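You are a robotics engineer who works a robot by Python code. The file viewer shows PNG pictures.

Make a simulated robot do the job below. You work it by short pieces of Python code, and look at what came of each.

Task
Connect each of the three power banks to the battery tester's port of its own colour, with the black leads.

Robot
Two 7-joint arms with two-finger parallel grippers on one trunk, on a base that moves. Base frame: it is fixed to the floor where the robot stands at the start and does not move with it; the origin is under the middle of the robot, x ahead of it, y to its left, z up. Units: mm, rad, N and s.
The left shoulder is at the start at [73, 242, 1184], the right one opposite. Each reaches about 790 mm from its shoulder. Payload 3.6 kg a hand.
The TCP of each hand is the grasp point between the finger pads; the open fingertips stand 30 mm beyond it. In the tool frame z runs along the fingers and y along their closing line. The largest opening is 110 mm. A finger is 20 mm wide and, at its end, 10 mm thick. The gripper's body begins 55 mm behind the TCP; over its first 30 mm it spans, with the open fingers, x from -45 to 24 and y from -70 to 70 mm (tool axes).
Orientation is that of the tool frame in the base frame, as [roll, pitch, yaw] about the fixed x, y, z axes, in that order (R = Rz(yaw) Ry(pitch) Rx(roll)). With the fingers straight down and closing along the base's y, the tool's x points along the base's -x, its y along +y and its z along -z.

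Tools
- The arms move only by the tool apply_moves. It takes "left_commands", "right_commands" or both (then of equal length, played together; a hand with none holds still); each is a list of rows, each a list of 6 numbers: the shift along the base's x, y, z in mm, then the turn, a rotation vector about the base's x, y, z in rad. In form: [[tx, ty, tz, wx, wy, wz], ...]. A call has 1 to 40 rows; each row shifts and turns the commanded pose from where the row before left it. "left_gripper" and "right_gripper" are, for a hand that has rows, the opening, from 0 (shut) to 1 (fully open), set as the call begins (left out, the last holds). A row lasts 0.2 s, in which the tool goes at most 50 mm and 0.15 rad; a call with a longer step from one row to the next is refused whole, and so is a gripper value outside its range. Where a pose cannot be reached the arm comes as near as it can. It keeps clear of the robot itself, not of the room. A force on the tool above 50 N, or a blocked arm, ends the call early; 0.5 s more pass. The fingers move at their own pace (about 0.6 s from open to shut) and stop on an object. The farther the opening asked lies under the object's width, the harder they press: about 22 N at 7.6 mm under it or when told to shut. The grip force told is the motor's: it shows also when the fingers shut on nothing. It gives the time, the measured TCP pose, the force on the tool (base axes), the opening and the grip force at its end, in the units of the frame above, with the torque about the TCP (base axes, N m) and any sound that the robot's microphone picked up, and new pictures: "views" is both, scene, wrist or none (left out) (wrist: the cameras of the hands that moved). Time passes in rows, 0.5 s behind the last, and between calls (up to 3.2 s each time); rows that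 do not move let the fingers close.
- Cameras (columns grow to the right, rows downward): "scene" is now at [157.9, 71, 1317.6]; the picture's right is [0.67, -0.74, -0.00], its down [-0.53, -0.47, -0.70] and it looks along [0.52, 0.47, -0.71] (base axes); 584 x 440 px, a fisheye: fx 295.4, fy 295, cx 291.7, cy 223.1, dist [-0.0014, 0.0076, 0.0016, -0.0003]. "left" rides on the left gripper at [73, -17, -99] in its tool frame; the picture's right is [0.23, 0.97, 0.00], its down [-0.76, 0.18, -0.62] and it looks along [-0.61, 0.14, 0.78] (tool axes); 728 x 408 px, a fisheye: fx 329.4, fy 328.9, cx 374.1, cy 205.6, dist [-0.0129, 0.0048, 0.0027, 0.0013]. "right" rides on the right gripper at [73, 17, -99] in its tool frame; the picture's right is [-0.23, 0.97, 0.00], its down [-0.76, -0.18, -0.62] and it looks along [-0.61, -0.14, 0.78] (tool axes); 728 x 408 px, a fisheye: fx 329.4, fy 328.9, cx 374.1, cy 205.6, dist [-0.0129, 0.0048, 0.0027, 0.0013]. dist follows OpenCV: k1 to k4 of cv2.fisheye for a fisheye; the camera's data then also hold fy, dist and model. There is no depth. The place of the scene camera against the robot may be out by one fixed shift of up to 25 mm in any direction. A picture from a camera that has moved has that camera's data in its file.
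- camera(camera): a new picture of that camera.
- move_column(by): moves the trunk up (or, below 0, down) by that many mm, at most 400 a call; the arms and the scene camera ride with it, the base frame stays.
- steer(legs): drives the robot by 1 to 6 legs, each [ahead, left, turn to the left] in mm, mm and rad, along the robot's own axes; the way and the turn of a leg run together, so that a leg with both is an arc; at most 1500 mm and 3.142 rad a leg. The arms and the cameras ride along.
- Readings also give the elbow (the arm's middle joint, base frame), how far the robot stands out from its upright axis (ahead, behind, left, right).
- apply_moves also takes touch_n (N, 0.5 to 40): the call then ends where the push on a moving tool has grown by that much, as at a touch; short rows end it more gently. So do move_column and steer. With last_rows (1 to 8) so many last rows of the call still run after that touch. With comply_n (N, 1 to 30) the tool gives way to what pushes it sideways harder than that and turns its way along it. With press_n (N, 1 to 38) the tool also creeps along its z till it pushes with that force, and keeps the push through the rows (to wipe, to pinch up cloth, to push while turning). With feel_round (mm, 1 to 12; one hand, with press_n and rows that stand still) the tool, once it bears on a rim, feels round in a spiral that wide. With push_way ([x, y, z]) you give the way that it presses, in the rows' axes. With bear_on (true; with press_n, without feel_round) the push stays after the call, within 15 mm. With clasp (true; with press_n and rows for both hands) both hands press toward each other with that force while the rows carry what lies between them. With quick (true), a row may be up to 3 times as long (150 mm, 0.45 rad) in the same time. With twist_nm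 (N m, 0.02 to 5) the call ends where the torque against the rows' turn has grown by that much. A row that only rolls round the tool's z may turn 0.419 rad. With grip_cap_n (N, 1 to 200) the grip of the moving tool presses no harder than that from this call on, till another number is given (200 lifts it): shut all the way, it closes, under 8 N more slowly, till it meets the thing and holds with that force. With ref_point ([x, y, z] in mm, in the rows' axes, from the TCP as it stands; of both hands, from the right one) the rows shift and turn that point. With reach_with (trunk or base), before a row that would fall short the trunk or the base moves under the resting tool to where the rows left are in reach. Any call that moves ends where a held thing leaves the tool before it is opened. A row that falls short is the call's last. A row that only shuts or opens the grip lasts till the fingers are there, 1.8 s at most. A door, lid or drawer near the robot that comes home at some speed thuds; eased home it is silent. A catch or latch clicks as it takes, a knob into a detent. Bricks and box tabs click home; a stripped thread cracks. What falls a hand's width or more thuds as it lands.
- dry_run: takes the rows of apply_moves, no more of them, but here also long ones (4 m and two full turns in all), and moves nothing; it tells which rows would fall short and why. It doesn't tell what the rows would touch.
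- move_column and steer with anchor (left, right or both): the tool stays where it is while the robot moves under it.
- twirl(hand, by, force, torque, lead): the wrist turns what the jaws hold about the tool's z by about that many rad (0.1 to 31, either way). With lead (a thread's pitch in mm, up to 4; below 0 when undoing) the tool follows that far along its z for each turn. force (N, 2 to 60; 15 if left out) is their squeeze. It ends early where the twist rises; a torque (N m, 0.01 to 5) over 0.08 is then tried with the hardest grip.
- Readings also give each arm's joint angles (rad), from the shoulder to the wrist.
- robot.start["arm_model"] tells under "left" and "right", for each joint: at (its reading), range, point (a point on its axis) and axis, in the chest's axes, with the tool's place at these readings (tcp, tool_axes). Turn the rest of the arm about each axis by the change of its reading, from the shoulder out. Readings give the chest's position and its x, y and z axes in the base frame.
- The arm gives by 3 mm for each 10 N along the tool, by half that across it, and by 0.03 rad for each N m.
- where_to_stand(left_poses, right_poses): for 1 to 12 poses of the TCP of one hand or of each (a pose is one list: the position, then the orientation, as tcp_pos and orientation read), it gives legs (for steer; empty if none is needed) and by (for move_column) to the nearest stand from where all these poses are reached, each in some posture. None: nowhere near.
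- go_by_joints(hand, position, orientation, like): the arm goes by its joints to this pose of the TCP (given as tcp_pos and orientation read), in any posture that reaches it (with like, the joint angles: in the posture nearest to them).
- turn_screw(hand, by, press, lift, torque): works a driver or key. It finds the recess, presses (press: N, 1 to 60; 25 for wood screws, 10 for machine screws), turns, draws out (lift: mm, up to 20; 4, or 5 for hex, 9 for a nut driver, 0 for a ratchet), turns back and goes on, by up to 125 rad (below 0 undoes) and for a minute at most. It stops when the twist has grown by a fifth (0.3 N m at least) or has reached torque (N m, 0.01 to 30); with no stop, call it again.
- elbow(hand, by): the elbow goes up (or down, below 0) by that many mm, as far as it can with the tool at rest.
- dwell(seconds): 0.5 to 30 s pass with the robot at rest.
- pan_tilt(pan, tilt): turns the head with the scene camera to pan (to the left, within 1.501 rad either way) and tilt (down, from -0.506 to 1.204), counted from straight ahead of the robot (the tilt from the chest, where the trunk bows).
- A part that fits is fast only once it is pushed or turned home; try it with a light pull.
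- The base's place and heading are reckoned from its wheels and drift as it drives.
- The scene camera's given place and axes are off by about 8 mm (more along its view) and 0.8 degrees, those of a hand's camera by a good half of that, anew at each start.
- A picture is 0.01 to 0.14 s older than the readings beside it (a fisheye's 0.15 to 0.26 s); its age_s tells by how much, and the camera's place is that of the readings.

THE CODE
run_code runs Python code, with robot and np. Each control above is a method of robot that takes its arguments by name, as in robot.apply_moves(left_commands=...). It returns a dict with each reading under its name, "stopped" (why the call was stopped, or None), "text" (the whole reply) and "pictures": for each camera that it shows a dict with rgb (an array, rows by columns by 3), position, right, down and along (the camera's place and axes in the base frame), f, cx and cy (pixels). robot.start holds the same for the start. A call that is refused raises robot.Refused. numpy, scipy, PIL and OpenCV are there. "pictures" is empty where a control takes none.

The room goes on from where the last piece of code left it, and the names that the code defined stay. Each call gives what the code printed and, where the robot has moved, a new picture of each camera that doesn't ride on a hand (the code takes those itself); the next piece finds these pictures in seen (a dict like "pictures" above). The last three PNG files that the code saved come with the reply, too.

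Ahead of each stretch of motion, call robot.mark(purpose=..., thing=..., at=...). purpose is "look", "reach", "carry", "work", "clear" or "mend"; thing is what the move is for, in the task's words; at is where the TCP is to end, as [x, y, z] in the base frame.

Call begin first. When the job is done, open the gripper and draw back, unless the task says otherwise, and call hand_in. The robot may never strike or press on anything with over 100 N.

Request:
begin()

```text
The code runs in /workdir/runs/start0.
time: 0.0
left_tcp_pos: [327.1, 467.3, 1128.6]
left_orientation: [-3.141, -0.002, -3.14]
left_contact_force: [-0.5, -0.9, -0.1]
left_moment: [-0.01, -0.03, -0.01]
left_width: 110.1
left_gripper_force: 0.0
left_joint angles: [0.438, 2.278, -0.353, 2.037, 2.651, -1.552, 0.604]
left_elbow: [42.2, 484.5, 1379.0]
right_tcp_pos: [406.8, 64.1, 1070.0]
right_orientation: [-3.141, 0.002, 3.141]
right_contact_force: [-0.1, -0.2, -1.3]
right_moment: [0.0, 0.0, -0.01]
right_width: 110.1
right_gripper_force: 0.0
right_joint angles: [2.049, 0.031, -1.684, 1.607, -1.787, 1.759, -2.147]
right_elbow: [367.7, -222.8, 1283.4]
trunk travel left (down, up): [-300.0, 463.0]
robot x, y, heading: [4.0, -1.1, 0.0]
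stands out: [466.0, 270.0, 555.0, 299.0]
chest position: [52.7, -0.1, 1186.6]
chest axes: [[0.989, 0.0, -0.1476], [0.0, 1.0, -0.0002], [0.1476, 0.0002, 0.989]]
head pan, tilt: [0.731, 0.791]
at 0 s; pictures: scene
```

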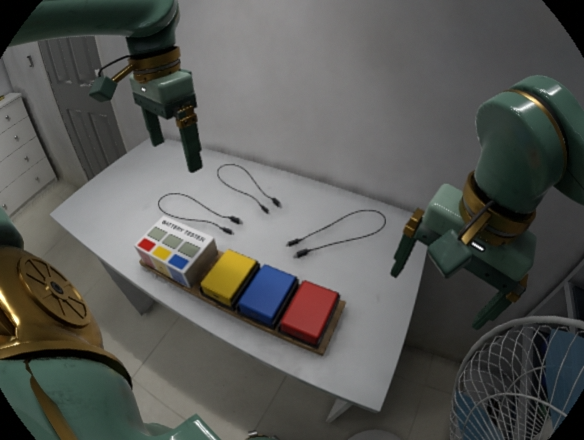

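```python
import json
print(robot.start.keys())
print(robot.start['text'])
print(robot.start['arm_model'])
from PIL import Image
def save(p,name,s=2):
    im=Image.fromarray(np.asarray(p['rgb']).astype('uint8'))
    im=im.resize((int(im.width*s),int(im.height*s)),Image.LANCZOS); im.save(name)
P={}
for c in ['scene','left','right']:
    r=robot.camera(camera=c)
    p=r['pictures'][c]; P[c]=p
    print(c,{k:v for k,v in p.items() if k!='rgb'})
    save(p,c+'.png',2 if c!='scene' else 3)
```

```text
dict_keys(['stopped', 'text', 'time', 'left_tcp_pos', 'left_orientation', 'left_contact_force', 'left_moment', 'left_width', 'left_gripper_force', 'left_joint angles', 'left_elbow', 'right_tcp_pos', 'right_orientation', 'right_contact_force', 'right_moment', 'right_width', 'right_gripper_force', 'right_joint angles', 'right_elbow', 'trunk travel left (down, up)', 'robot x, y, heading', 'stands out', 'chest position', 'chest axes', 'head pan, tilt', 'pictures', 'arm_model'])
time: 0.0
left_tcp_pos: [327.1, 467.3, 1128.6]
left_orientation: [-3.141, -0.002, -3.14]
left_contact_force: [-0.5, -0.9, -0.1]
left_moment: [-0.01, -0.03, -0.01]
left_width: 110.1
left_gripper_force: 0.0
left_joint angles: [0.438, 2.278, -0.353, 2.037, 2.651, -1.552, 0.604]
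left_elbow: [42.2, 484.5, 1379.0]
right_tcp_pos: [406.8, 64.1, 1070.0]
right_orientation: [-3.141, 0.002, 3.141]
right_contact_force: [-0.1, -0.2, -1.3]
right_moment: [0.0, 0.0, -0.01]
right_width: 110.1
right_gripper_force: 0.0
right_joint angles: [2.049, 0.031, -1.684, 1.607, -1.787, 1.759, -2.147]
right_elbow: [367.7, -222.8, 1283.4]
trunk travel left (down, up): [-300.0, 463.0]
robot x, y, heading: [4.0, -1.1, 0.0]
stands out: [466.0, 270.0, 555.0, 299.0]
chest position: [52.7, -0.1, 1186.6]
chest axes: [[0.989, 0.0, -0.1476], [0.0, 1.0, -0.0002], [0.1476, 0.0002, 0.989]]
head pan, tilt: [0.731, 0.791]
{'left': {'at': [0.43773, 2.27835, -0.35186, 2.03767, 2.65168, -1.55142, 0.60458], 'range': [[-1.15192, 2.96706], [-0.40143, 2.56563], [-2.56563, 2.56563], [0.03491, 2.51327], [-2.86234, 2.86234], [-2.86234, 2.86234], [-3.00197, 3.00197]], 'point': [[19.4, 173.4, 0.2], [19.4, 241.4, 0.3], [-6.4, 312.6, 55.4], [-38.6, 485.0, 188.7], [57.4, 494.7, 194.9], [249.8, 466.9, 171.2], [257.9, 466.9, 116.8]], 'axis': [[0.0, -1.0, -0.0002], [0.9055, -0.0001, 0.4243], [0.2758, -0.7598, -0.5888], [-0.0094, 0.6103, -0.7921], [-0.9825, 0.1419, 0.121], [-0.5601, -0.713, 0.4219], [-0.1477, -0.0003, 0.989]], 'slides': [False, False, False, False, False, False, False], 'tcp': [277.8, 466.9, -16.7], 'tool_axes': [[-0.989, -0.0008, -0.1477], [-0.0008, 1.0, 0.0002], [0.1477, 0.0003, -0.989]]}, 'right': {'at': [2.04884, 0.03072, -1.68494, 1.60727, -1.78652, 1.75929, -2.14606], 'range': [[-1.15192, 2.96706], [-0.40143, 2.56563], [-2.56563, 2.56563], [0.03491, 2.51327], [-2.86234, 2.86234], [-2.86234, 2.86234], [-3.00197, 3.00197]], 'point': [[19.4, -174.0, 0.2], [19.5, -242.0, 0.1], [102.5, -244.9, 43.2], [298.6, -222.7, 141.2], [328.9, -130.9, 145.0], [338.1, 63.6, 124.7], [346.3, 63.6, 70.3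]], 'axis': [[0.0, -1.0, -0.0002], [0.4604, 0.0002, -0.8877], [0.8873, -0.0309, 0.4602], [-0.4543, 0.1136, 0.8836], [0.0472, 0.9935, -0.1035], [-0.6447, 0.4713, -0.6019], [0.1477, 0.0003, -0.989]], 'slides': [False, False, False, False, False, False, False], 'tcp': [366.2, 63.7, -63.2], 'tool_axes': [[-0.989, 0.0002, -0.1477], [0.0001, 1.0, 0.0003], [0.1477, 0.0003, -0.989]]}}
scene {'position': array([ 157.9,   71. , 1317.6]), 'right': array([ 6.675e-01, -7.446e-01, -1.000e-04]), 'down': array([-0.53  , -0.475 , -0.7025]), 'along': array([ 0.523 ,  0.469 , -0.7117]), 'f': 295.4, 'cx': 291.7, 'cy': 223.1, 'fy': 295.0, 'dist': array([-0.0014,  0.0076,  0.0016, -0.0003]), 'model': 'fisheye', 'age_s': 0.191}
left {'position': array([ 252.7,  448.9, 1228.5]), 'right': array([-0.228 ,  0.9737,  0.001 ]), 'down': array([0.7619, 0.1777, 0.6228]), 'along': array([ 0.6062,  0.1428, -0.7823]), 'f': 329.4, 'cx': 374.1, 'cy': 205.6, 'fy': 328.9, 'dist': array([-0.0129,  0.0048,  0.0027,  0.0013]), 'model': 'fisheye', 'age_s': 0.204}
right {'position': array([ 333.6,   80.2, 1169.8]), 'right': array([2.272e-01, 9.738e-01, 3.000e-04]), 'down': array([ 0.7619, -0.1779,  0.6228]), 'along': array([ 0.6065, -0.1412, -0.7824]), 'f': 329.4, 'cx': 374.1, 'cy': 205.6, 'fy': 328.9, 'dist': array([-0.0129,  0.0048,  0.0027,  0.0013]), 'model': 'fisheye', 'age_s': 0.201}
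at 0 s; pictures: scene.png, left.png, right.png
```

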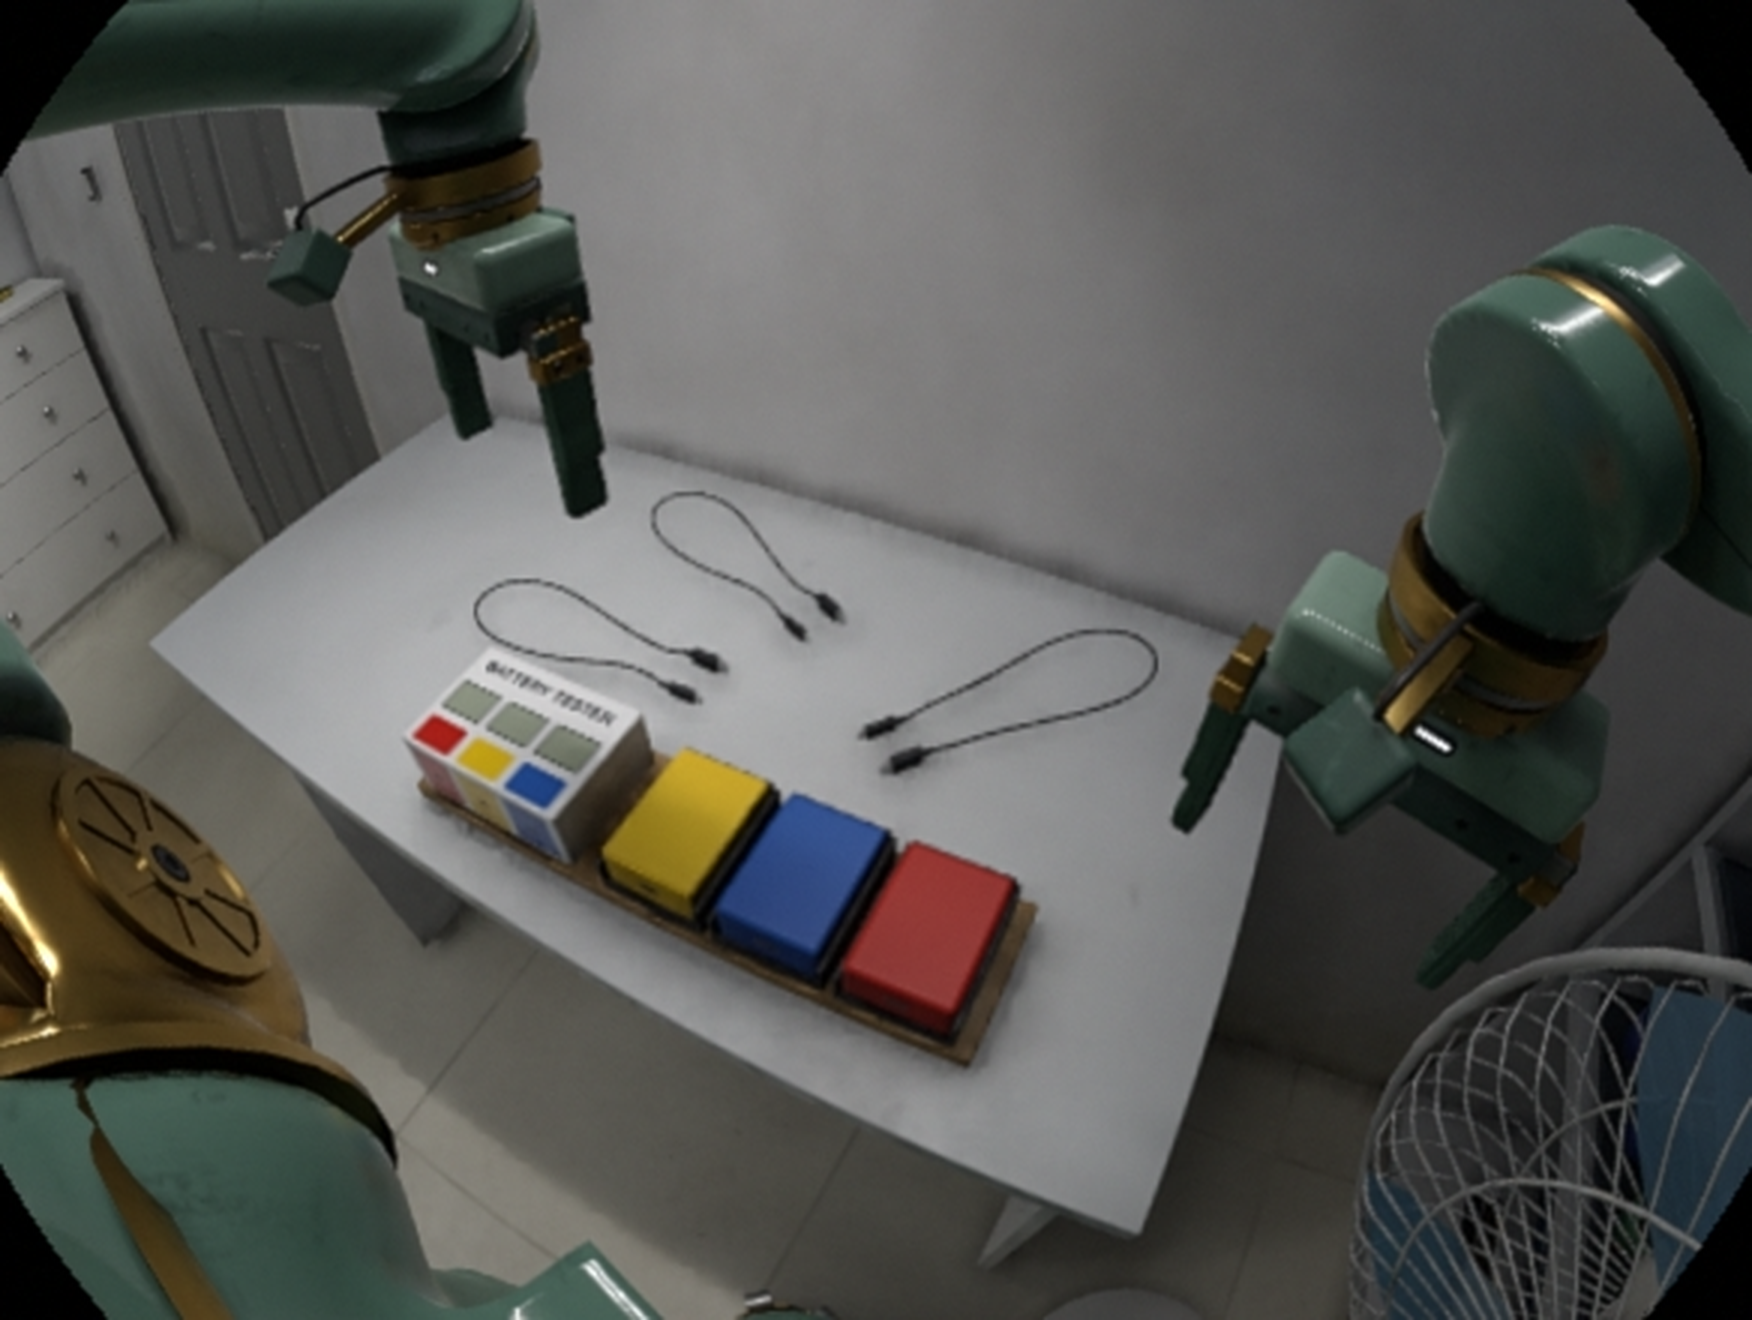

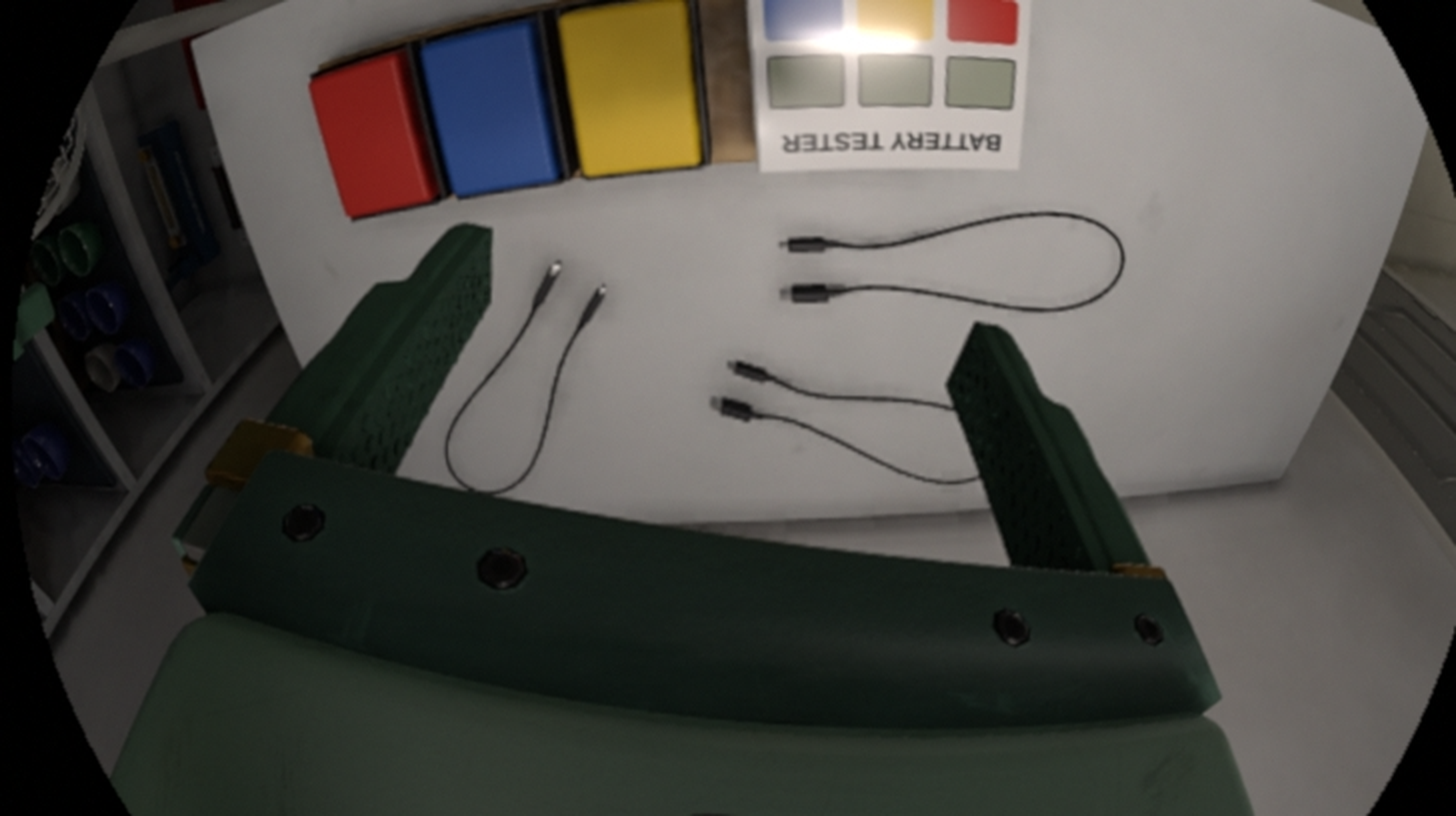

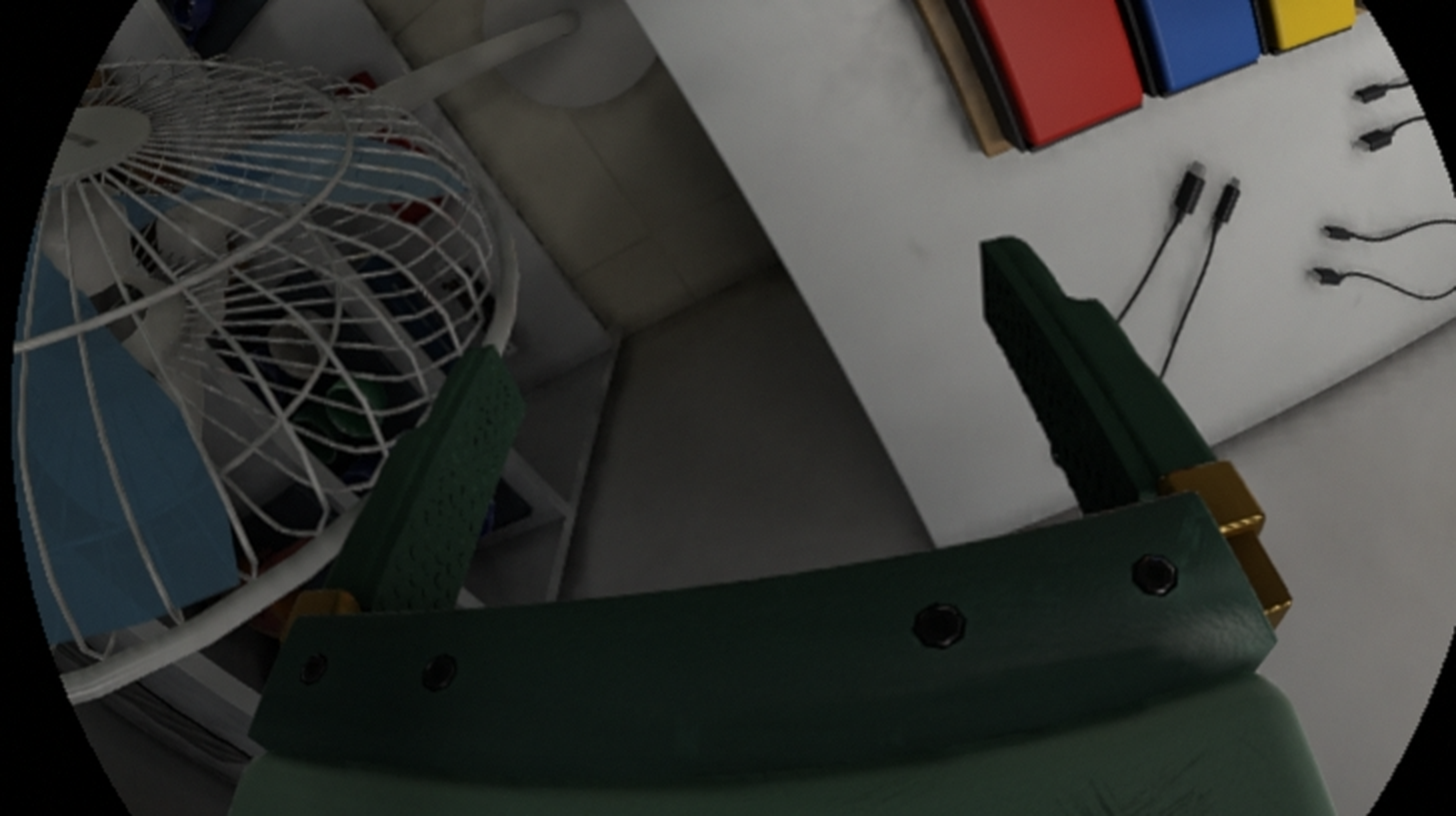

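```python
import cv2
from scipy.spatial.transform import Rotation as Rot
def Kd(p):
    return np.array([[p['f'],0,p['cx']],[0,p['fy'],p['cy']],[0,0,1.]]), np.array(p['dist'],float)
def Rc(p):
    M=np.array([p['right'],p['down'],p['along']],float).T
    u,s,vt=np.linalg.svd(M); return u@vt
def ray(p,uv):
    K,D=Kd(p)
    x=(uv[0]-K[0,2])/K[0,0]; y=(uv[1]-K[1,2])/K[1,1]
    td=np.hypot(x,y); t=td
    for i in range(20):
        t=td/(1+D[0]*t**2+D[1]*t**4+D[2]*t**6+D[3]*t**8)
    d=np.array([np.sin(t)*x/max(td,1e-9),np.sin(t)*y/max(td,1e-9),np.cos(t)])
    return np.array(p['position'],float), Rc(p)@d
def proj(p,X):
    K,D=Kd(p)
    X=np.atleast_2d(np.array(X,float))
    c=(X-p['position'])@Rc(p)
    r=np.hypot(c[:,0],c[:,1]); t=np.arctan2(r,c[:,2])
    td=t*(1+D[0]*t**2+D[1]*t**4+D[2]*t**6+D[3]*t**8)
    r=np.maximum(r,1e-9)
    o=np.c_[K[0,0]*td*c[:,0]/r+K[0,2],K[1,1]*td*c[:,1]/r+K[1,2]]
    return o if len(o)>1 else o[0]
def onz(p,uv,z):
    o,d=ray(p,uv); return o+d*(z-o[2])/d[2]
def tri(obs):
    A=np.zeros((3,3));b=np.zeros(3);rs=[]
    for p,uv in obs:
        o,d=ray(p,uv);M=np.eye(3)-np.outer(d,d);A+=M;b+=M@o;rs.append((o,M))
    X=np.linalg.solve(A,b)
    return X,[round(float(np.linalg.norm(M@(X-o))),1) for o,M in rs]
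def crop(p,box,name,s=6,gain=1.0,grid=20,pts=None,gamma=1.0):
    x0,y0,x1,y1=box
    a=np.asarray(p['rgb']).astype(float)[y0:y1,x0:x1]
    a=255*np.clip(a*gain/255,0,1)**gamma
    im=cv2.resize(a.astype('uint8'),None,fx=s,fy=s,interpolation=cv2.INTER_CUBIC)
    im=np.ascontiguousarray(im)
    if grid:
        for x in range((x0//grid+1)*grid,x1,grid):
            X=int((x-x0+.5)*s); cv2.line(im,(X,0),(X,10),(255,0,255),1); cv2.putText(im,str(x),(X-12,22),0,0.4,(255,0,255),1)
            for y in range((y0//grid+1)*grid,y1,grid):
                cv2.circle(im,(X,int((y-y0+.5)*s)),1,(255,0,255),-1)
        for y in range((y0//grid+1)*grid,y1,grid):
            Y=int((y-y0+.5)*s); cv2.line(im,(0,Y),(10,Y),(255,0,255),1); cv2.putText(im,str(y),(12,Y+4),0,0.4,(255,0,255),1)
    if pts is not None:
        for q in np.atleast_2d(pts):
            cv2.circle(im,(int((q[0]-x0+.5)*s),int((q[1]-y0+.5)*s)),2,(0,255,0),-1)
    Image.fromarray(im).save(name)
np.set_printoptions(precision=1,suppress=True)
crop(P['scene'],(125,205,355,365),'a.png',7,1.4)
crop(P['left'],(140,0,570,260),'b.png',4,1.3)
crop(P['right'],(440,0,728,200),'c.png',5,1.3)
```

```text
at 0 s; pictures: a.png, b.png, c.png
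```

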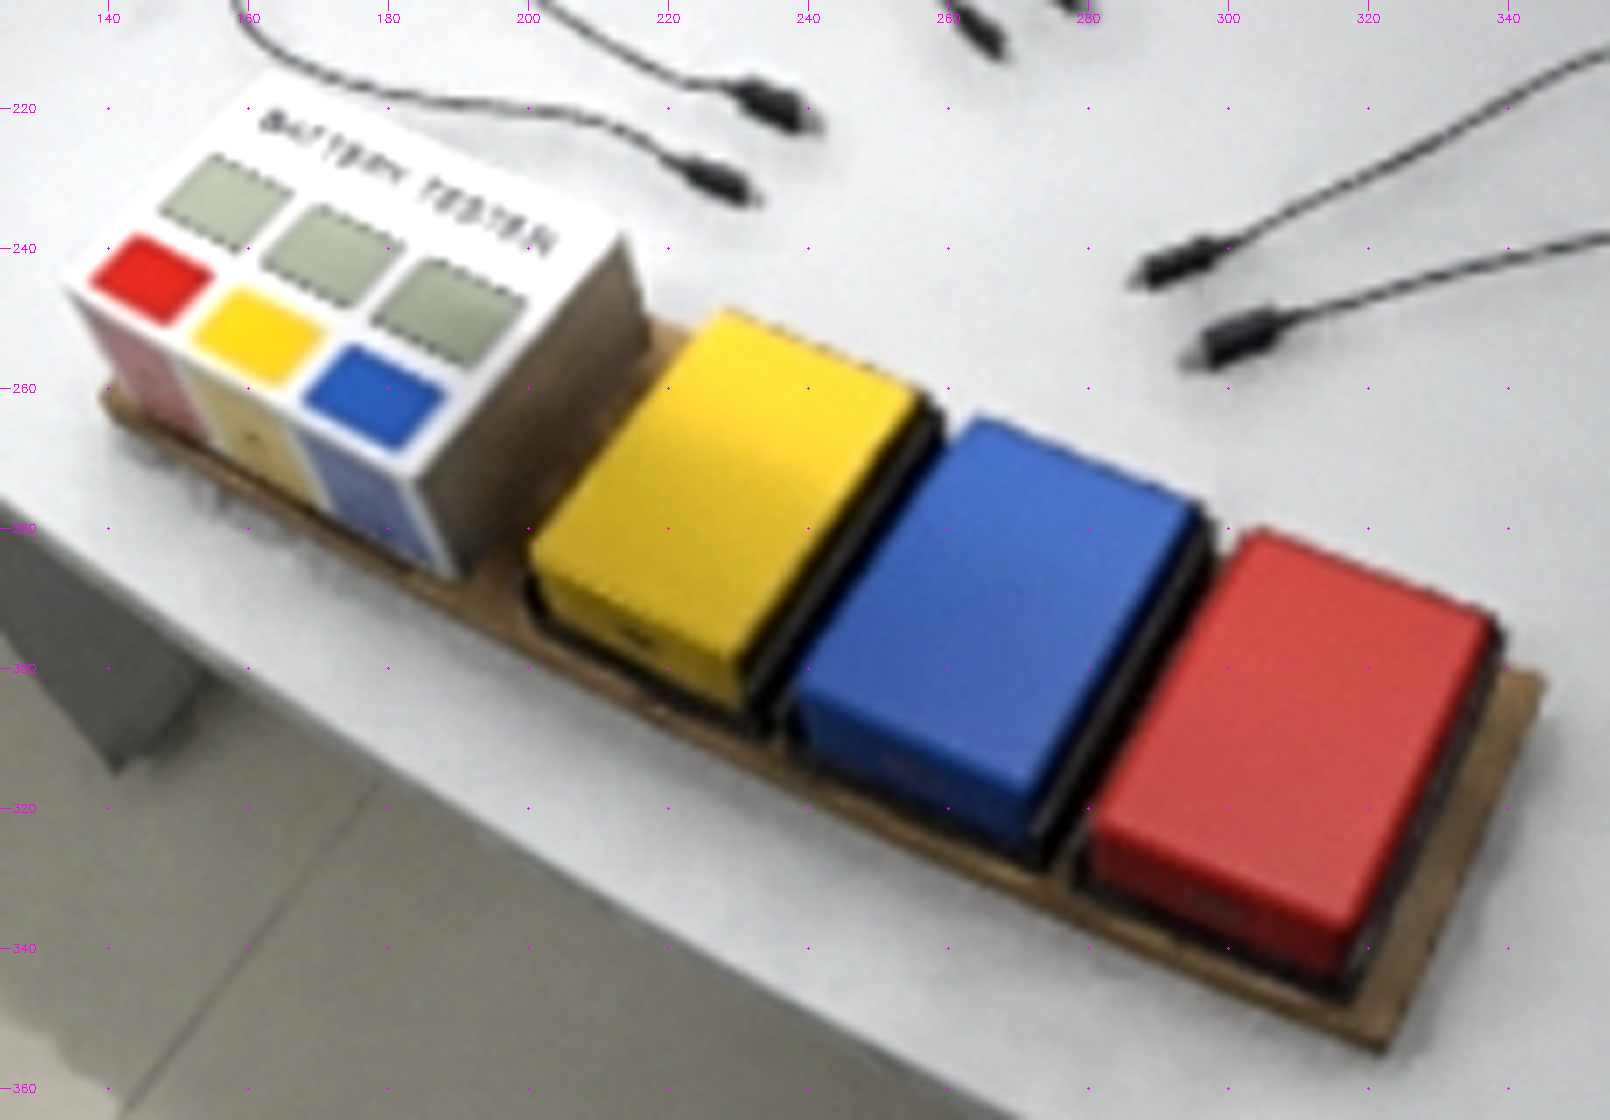

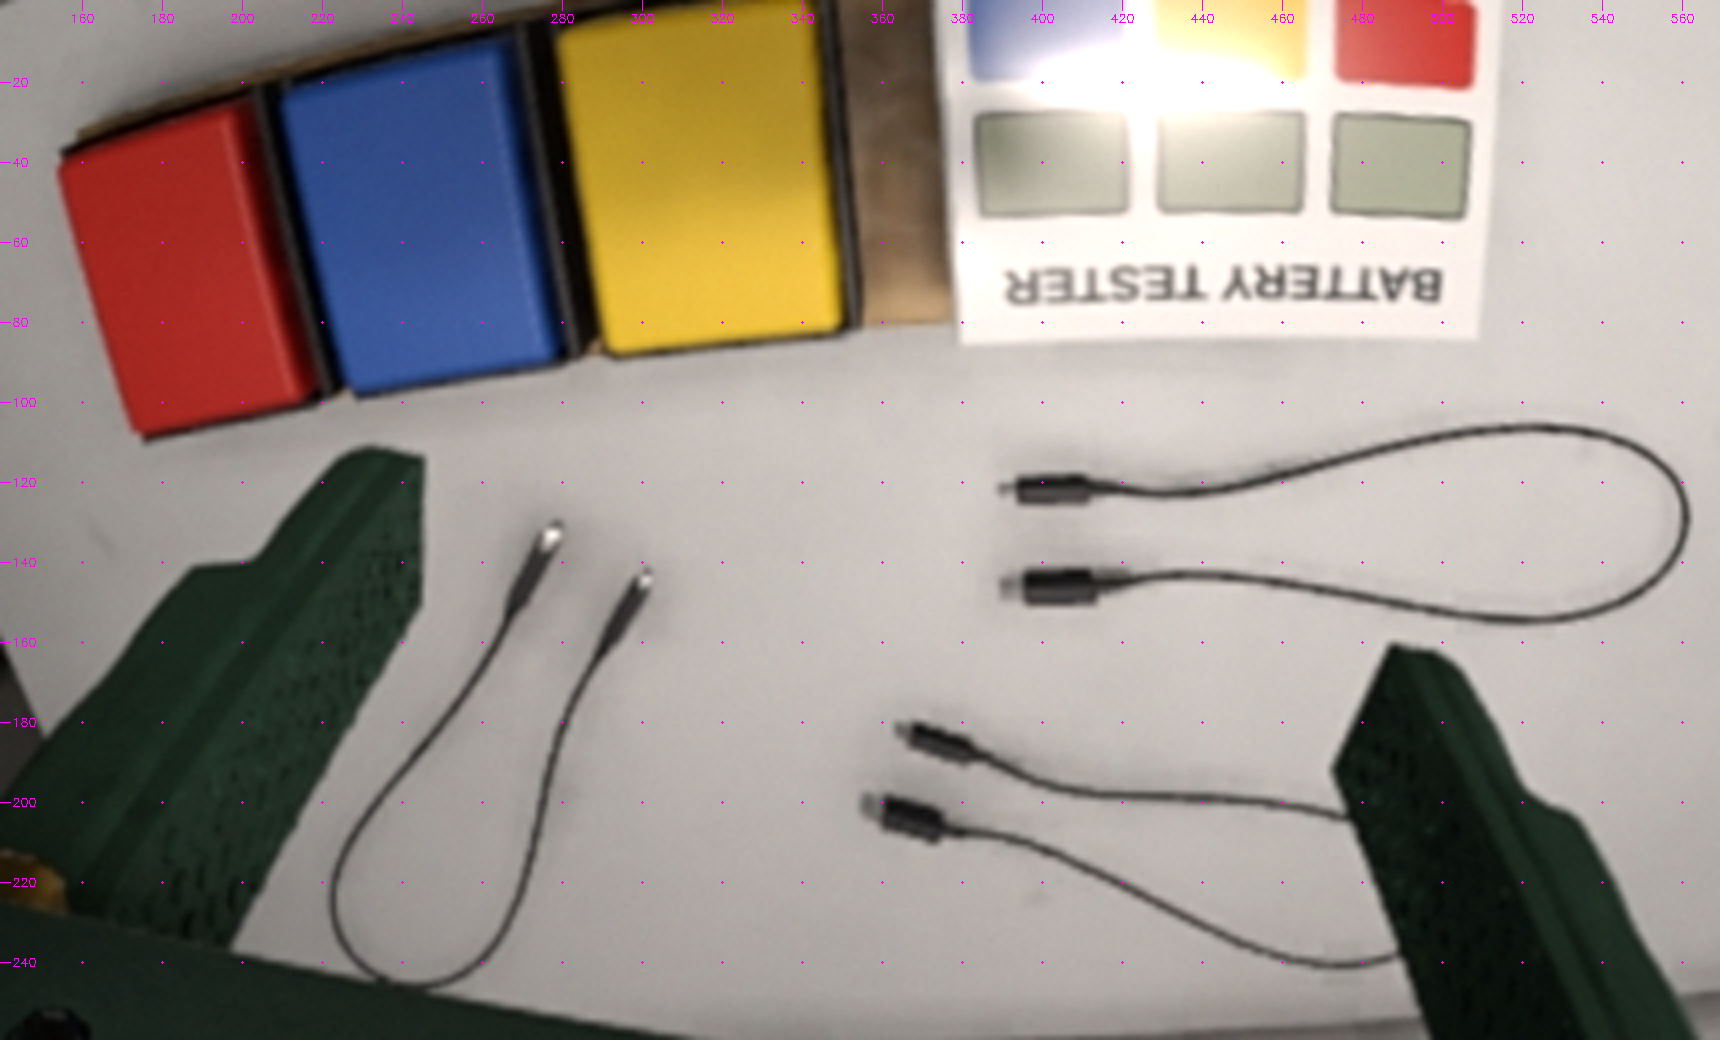

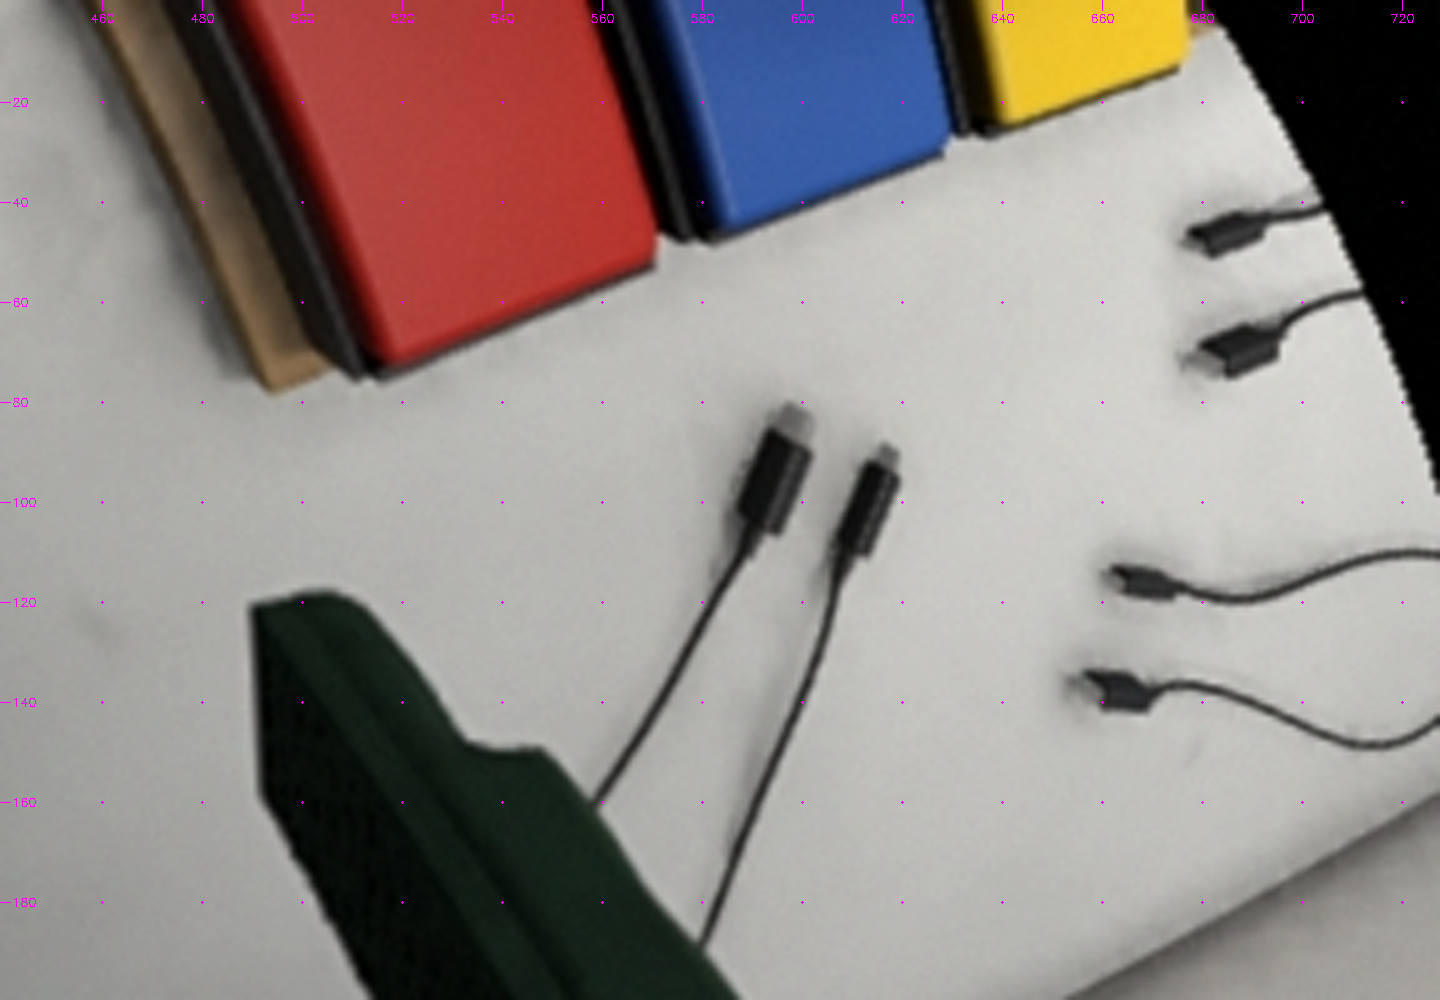

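```python
S,L,R_=P['scene'],P['left'],P['right']
pts={'A1':[(301.5,252.8),(272.8,143.5),(594.5,96)],
'C1':[(293,242.5),(295.5,153),(613.5,101.5)],
'C2':[(227,230.5),(402.5,121.5),(685.5,46)],
'A2':[(235,219.5),(404.5,146),(687.5,69.5)],
'C3':[(264.5,209.5),(374.5,185),(668.5,116)],
'A3':[(276,201.5),(367.5,204),(663.5,137.5)],
'redBR':[(337.5,293.5),(174,108),(518,72)],
'yelBL':[(228,248.5),(349,81),(677,11)],
'testBR':[(213.5,237.5),(379,85.5),None],
'testBL':[(163,214.5),(509,84),None],
'redFR':[(316,337),(154.5,41),None],
}
for k,v in pts.items():
    ob=[(p,u) for p,u in zip((S,L,R_),v) if u]
    print(k,tri(ob), tri(ob[1:]) if len(ob)>2 else '')
```

```text
A1 (array([505.1, 348.6, 785.3]), [11.8, 5.6, 7.1]) (array([506.6, 350. , 793.7]), [0.0, 0.0])
C1 (array([516.3, 385.8, 784.4]), [12.1, 4.9, 7.8]) (array([517.6, 387.1, 793. ]), [0.7, 0.7])
C2 (array([429.7, 533.3, 787.4]), [10.0, 2.9, 7.6]) (array([431.1, 532.6, 795.7]), [1.6, 1.6])
A2 (array([468.6, 547.2, 787.7]), [9.3, 2.5, 7.0]) (array([469.7, 546.6, 794.9]), [1.7, 1.7])
C3 (array([550.5, 519.7, 785.1]), [10.4, 3.0, 7.5]) (array([551.5, 519.8, 792.1]), [1.8, 1.8])
A3 (array([590.7, 516.6, 787.6]), [9.0, 2.4, 6.7]) (array([591. , 517. , 793.7]), [1.8, 1.8])
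redBR (array([442.5, 205.9, 835.8]), [12.4, 5.7, 8.2]) (array([444.3, 209.8, 845.4]), [0.1, 0.1])
yelBL (array([370.5, 446. , 839.3]), [9.8, 2.8, 7.6]) (array([372.2, 446.7, 847.3]), [1.2, 1.2])
testBR (array([364.6, 483.6, 842.2]), [5.5, 5.5]) 
testBL (array([318. , 639.8, 844.8]), [3.4, 3.4]) 
redFR (array([344. , 173.2, 831.7]), [8.0, 8.0])
at 0 s; pictures: none, as the robot has not moved
```

```python
from scipy.optimize import least_squares
X3={k:tri([(L,v[1]),(R_,v[2])])[0] for k,v in pts.items() if v[2]}
def adj(p,t,w=(0,0,0)):
    q=dict(p); q['position']=np.array(p['position'])+t
    M=Rot.from_rotvec(w).as_matrix()
    for k in ['right','down','along']: q[k]=M@np.array(p[k])
    return q
# fingertips in scene
for h in ['left','right']:
    T=np.array(robot.start[h+'_tcp_pos'])
    c=[T+[sx*10,sy*yy,-30] for sx in(-1,1) for sy in (-1,1) for yy in (55,65)]
    q=proj(S,c); 
    x0,y0=(q.min(0)-25).astype(int); x1,y1=(q.max(0)+25).astype(int)
    crop(S,(x0,y0,x1,y1),h+'_f.png',8,1.8,10,q)
f=lambda x: np.concatenate([proj(adj(S,x[:3],x[3:]),X3[k])-pts[k][0] for k in X3]+[x[:3]/15,x[3:]/0.01])
s=least_squares(f,np.zeros(6)); print(s.x[:3],np.degrees(s.x[3:]),s.fun)
S2=adj(S,s.x[:3],s.x[3:])
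def topview(p,z,name,xr=(100,850),yr=(0,1000),sc=1.3,gain=1.3):
    xs=np.arange(xr[1],xr[0],-1/sc); ys=np.arange(yr[1],yr[0],-1/sc)
    Y,X=np.meshgrid(ys,xs)
    uv=proj(p,np.c_[X.ravel(),Y.ravel(),np.full(X.size,z)]).reshape(*X.shape,2).astype('float32')
    im=cv2.remap(np.clip(np.asarray(p['rgb'])*gain,0,255).astype('uint8'),uv[...,0],uv[...,1],cv2.INTER_CUBIC)
    st=100 if sc<3 else 20
    for x in range((xr[0]//st+1)*st,xr[1],st):
        cv2.putText(im,str(x),(2,int((xr[1]-x)*sc)),0,0.45,(255,0,255),1)
        for y in range((yr[0]//st+1)*st,yr[1],st):
            cv2.circle(im,(int((yr[1]-y)*sc),int((xr[1]-x)*sc)),2,(255,0,255),-1)
    for y in range((yr[0]//st+1)*st,yr[1],st): cv2.putText(im,str(y),(int((yr[1]-y)*sc)-12,12),0,0.45,(255,0,255),1)
    Image.fromarray(im).save(name)
topview(S2,790,'t.png',(0,850),(-100,1200),1.2)
```

```text
[12.7 12.3  9. ] [-0.4 -0.2  0.3] [ 0.7 -0.2  0.4 -0.6 -0.2 -0.  -0.1  0.5  0.3  0.1 -0.1  0.8 -0.1 -0.7
 -0.8  0.2  0.8  0.8  0.6 -0.7 -0.3  0.5]
at 0 s; pictures: left_f.png, right_f.png, t.png
```

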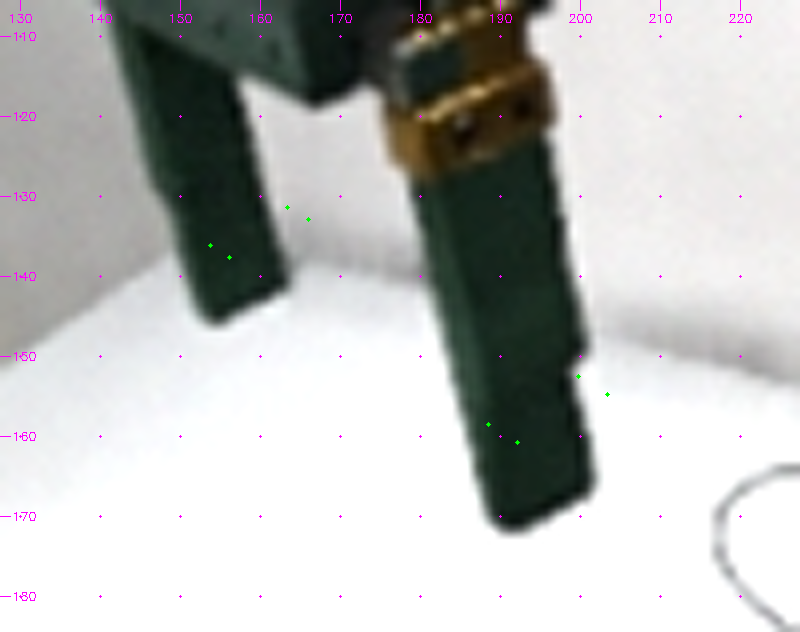

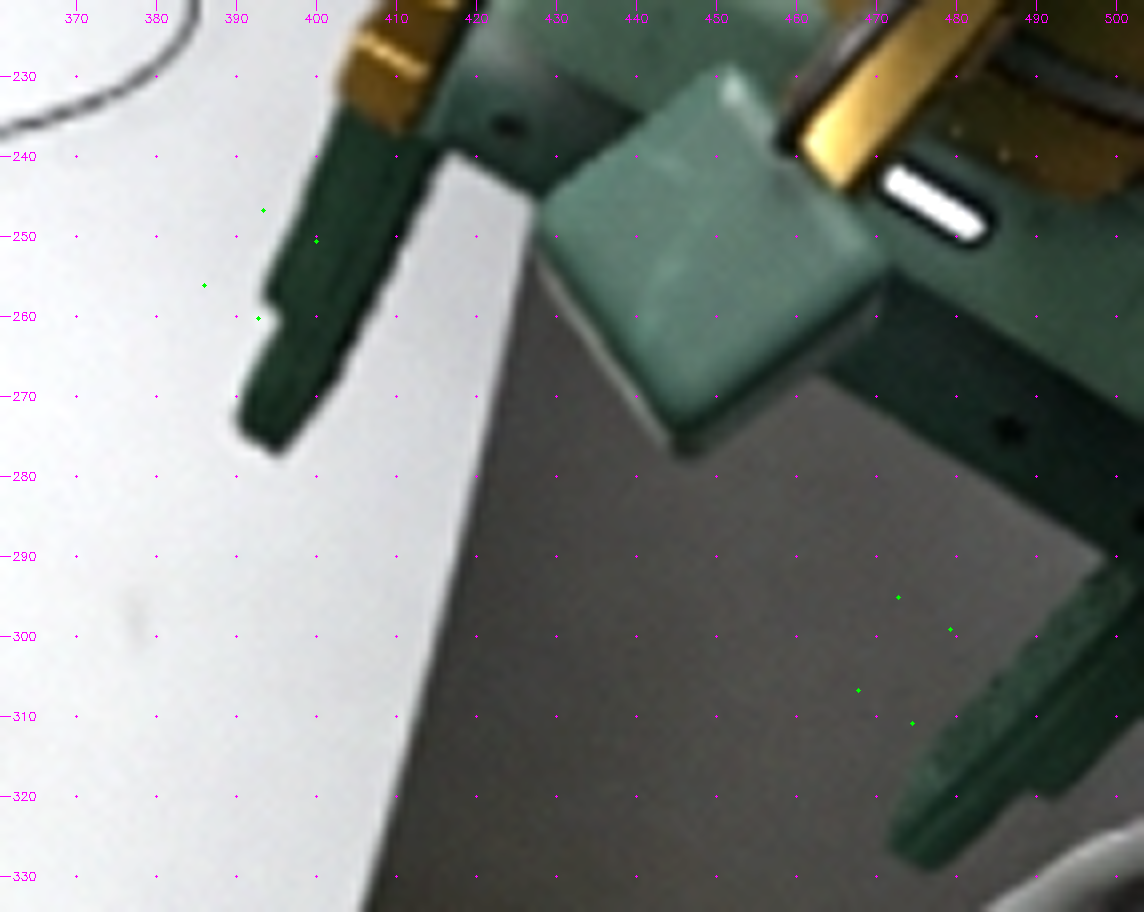

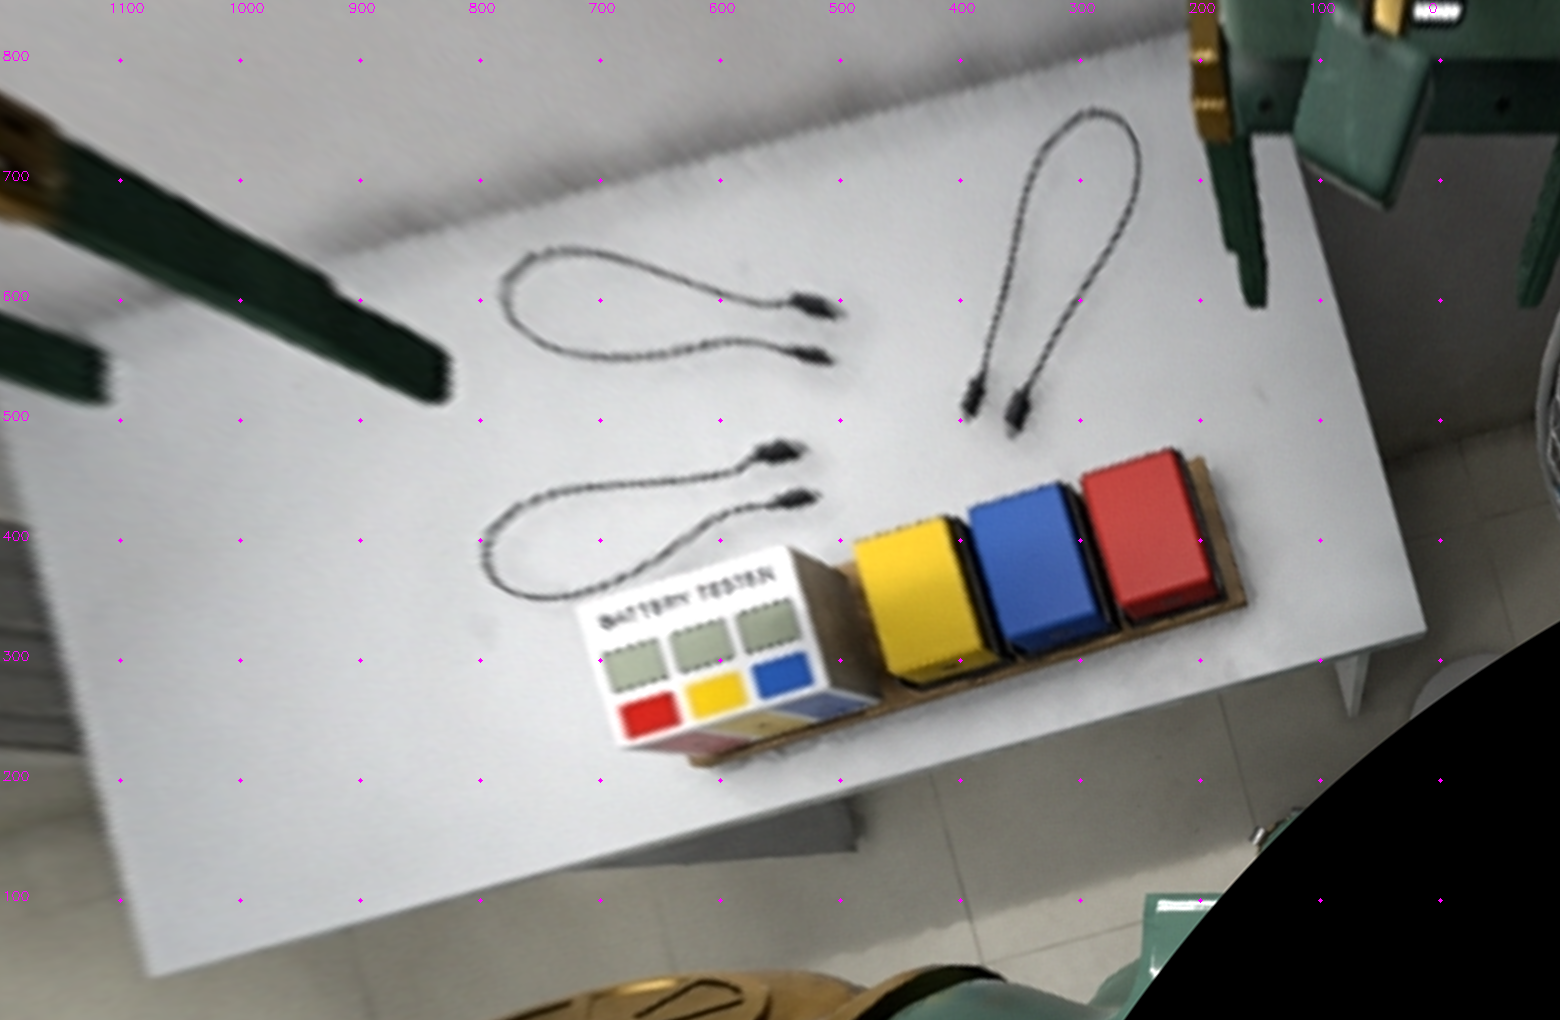

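```python
def Rtool(o): return Rot.from_euler('xyz',o).as_matrix()
def avgcam(c,n=6):
    ims=[]
    for i in range(n):
        r=robot.camera(camera=c); p=r['pictures'][c]; ims.append(np.asarray(p['rgb']).astype(float))
    q=dict(p); q['rgb']=np.mean(ims,0); q['r']={k:v for k,v in r.items() if k!='pictures'}; q['sd']=np.std(ims,0).mean()
    return q
L=avgcam('left'); print(L['r'],L['sd'])
R_=avgcam('right'); S=avgcam('scene')
for h,p in [('left',L),('right',R_)]:
    T=np.array(robot.start[h+'_tcp_pos']); M=Rtool(robot.start[h+'_orientation'])
    print(M.T@(p['position']-T))
    c=[T+M@[sx*10,sy*yy,30] for sx in(-1,1) for sy in (-1,1) for yy in (55,65)]
    q=proj(p,c); print(q)
    crop(p,(160,90,580,300),h+'_f.png',4,2.0,20,q,0.7)
crop(S,(125,235,335,360),'a.png',8,1.7,10,gamma=0.8)
```

```text
{'stopped': None, 'text': 'taken', 'taken': ''} 3.0810382629745976
[ 74.6 -18.3 -99.7]
[[257.6 156.8]
 [238.1 153.5]
 [475.8 198.4]
 [492.3 201.9]
 [259.5 118.8]
 [238.7 115.7]
 [491.5 166.4]
 [508.6 170.9]]
[  73.   16. -100.]
[[274.9 196.3]
 [258.2 199.9]
 [494.5 154.1]
 [513.9 150.8]
 [259.2 163.8]
 [241.9 168.4]
 [492.8 115.8]
 [513.5 112.7]]
at 0 s; pictures: left_f.png, right_f.png, a.png
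```

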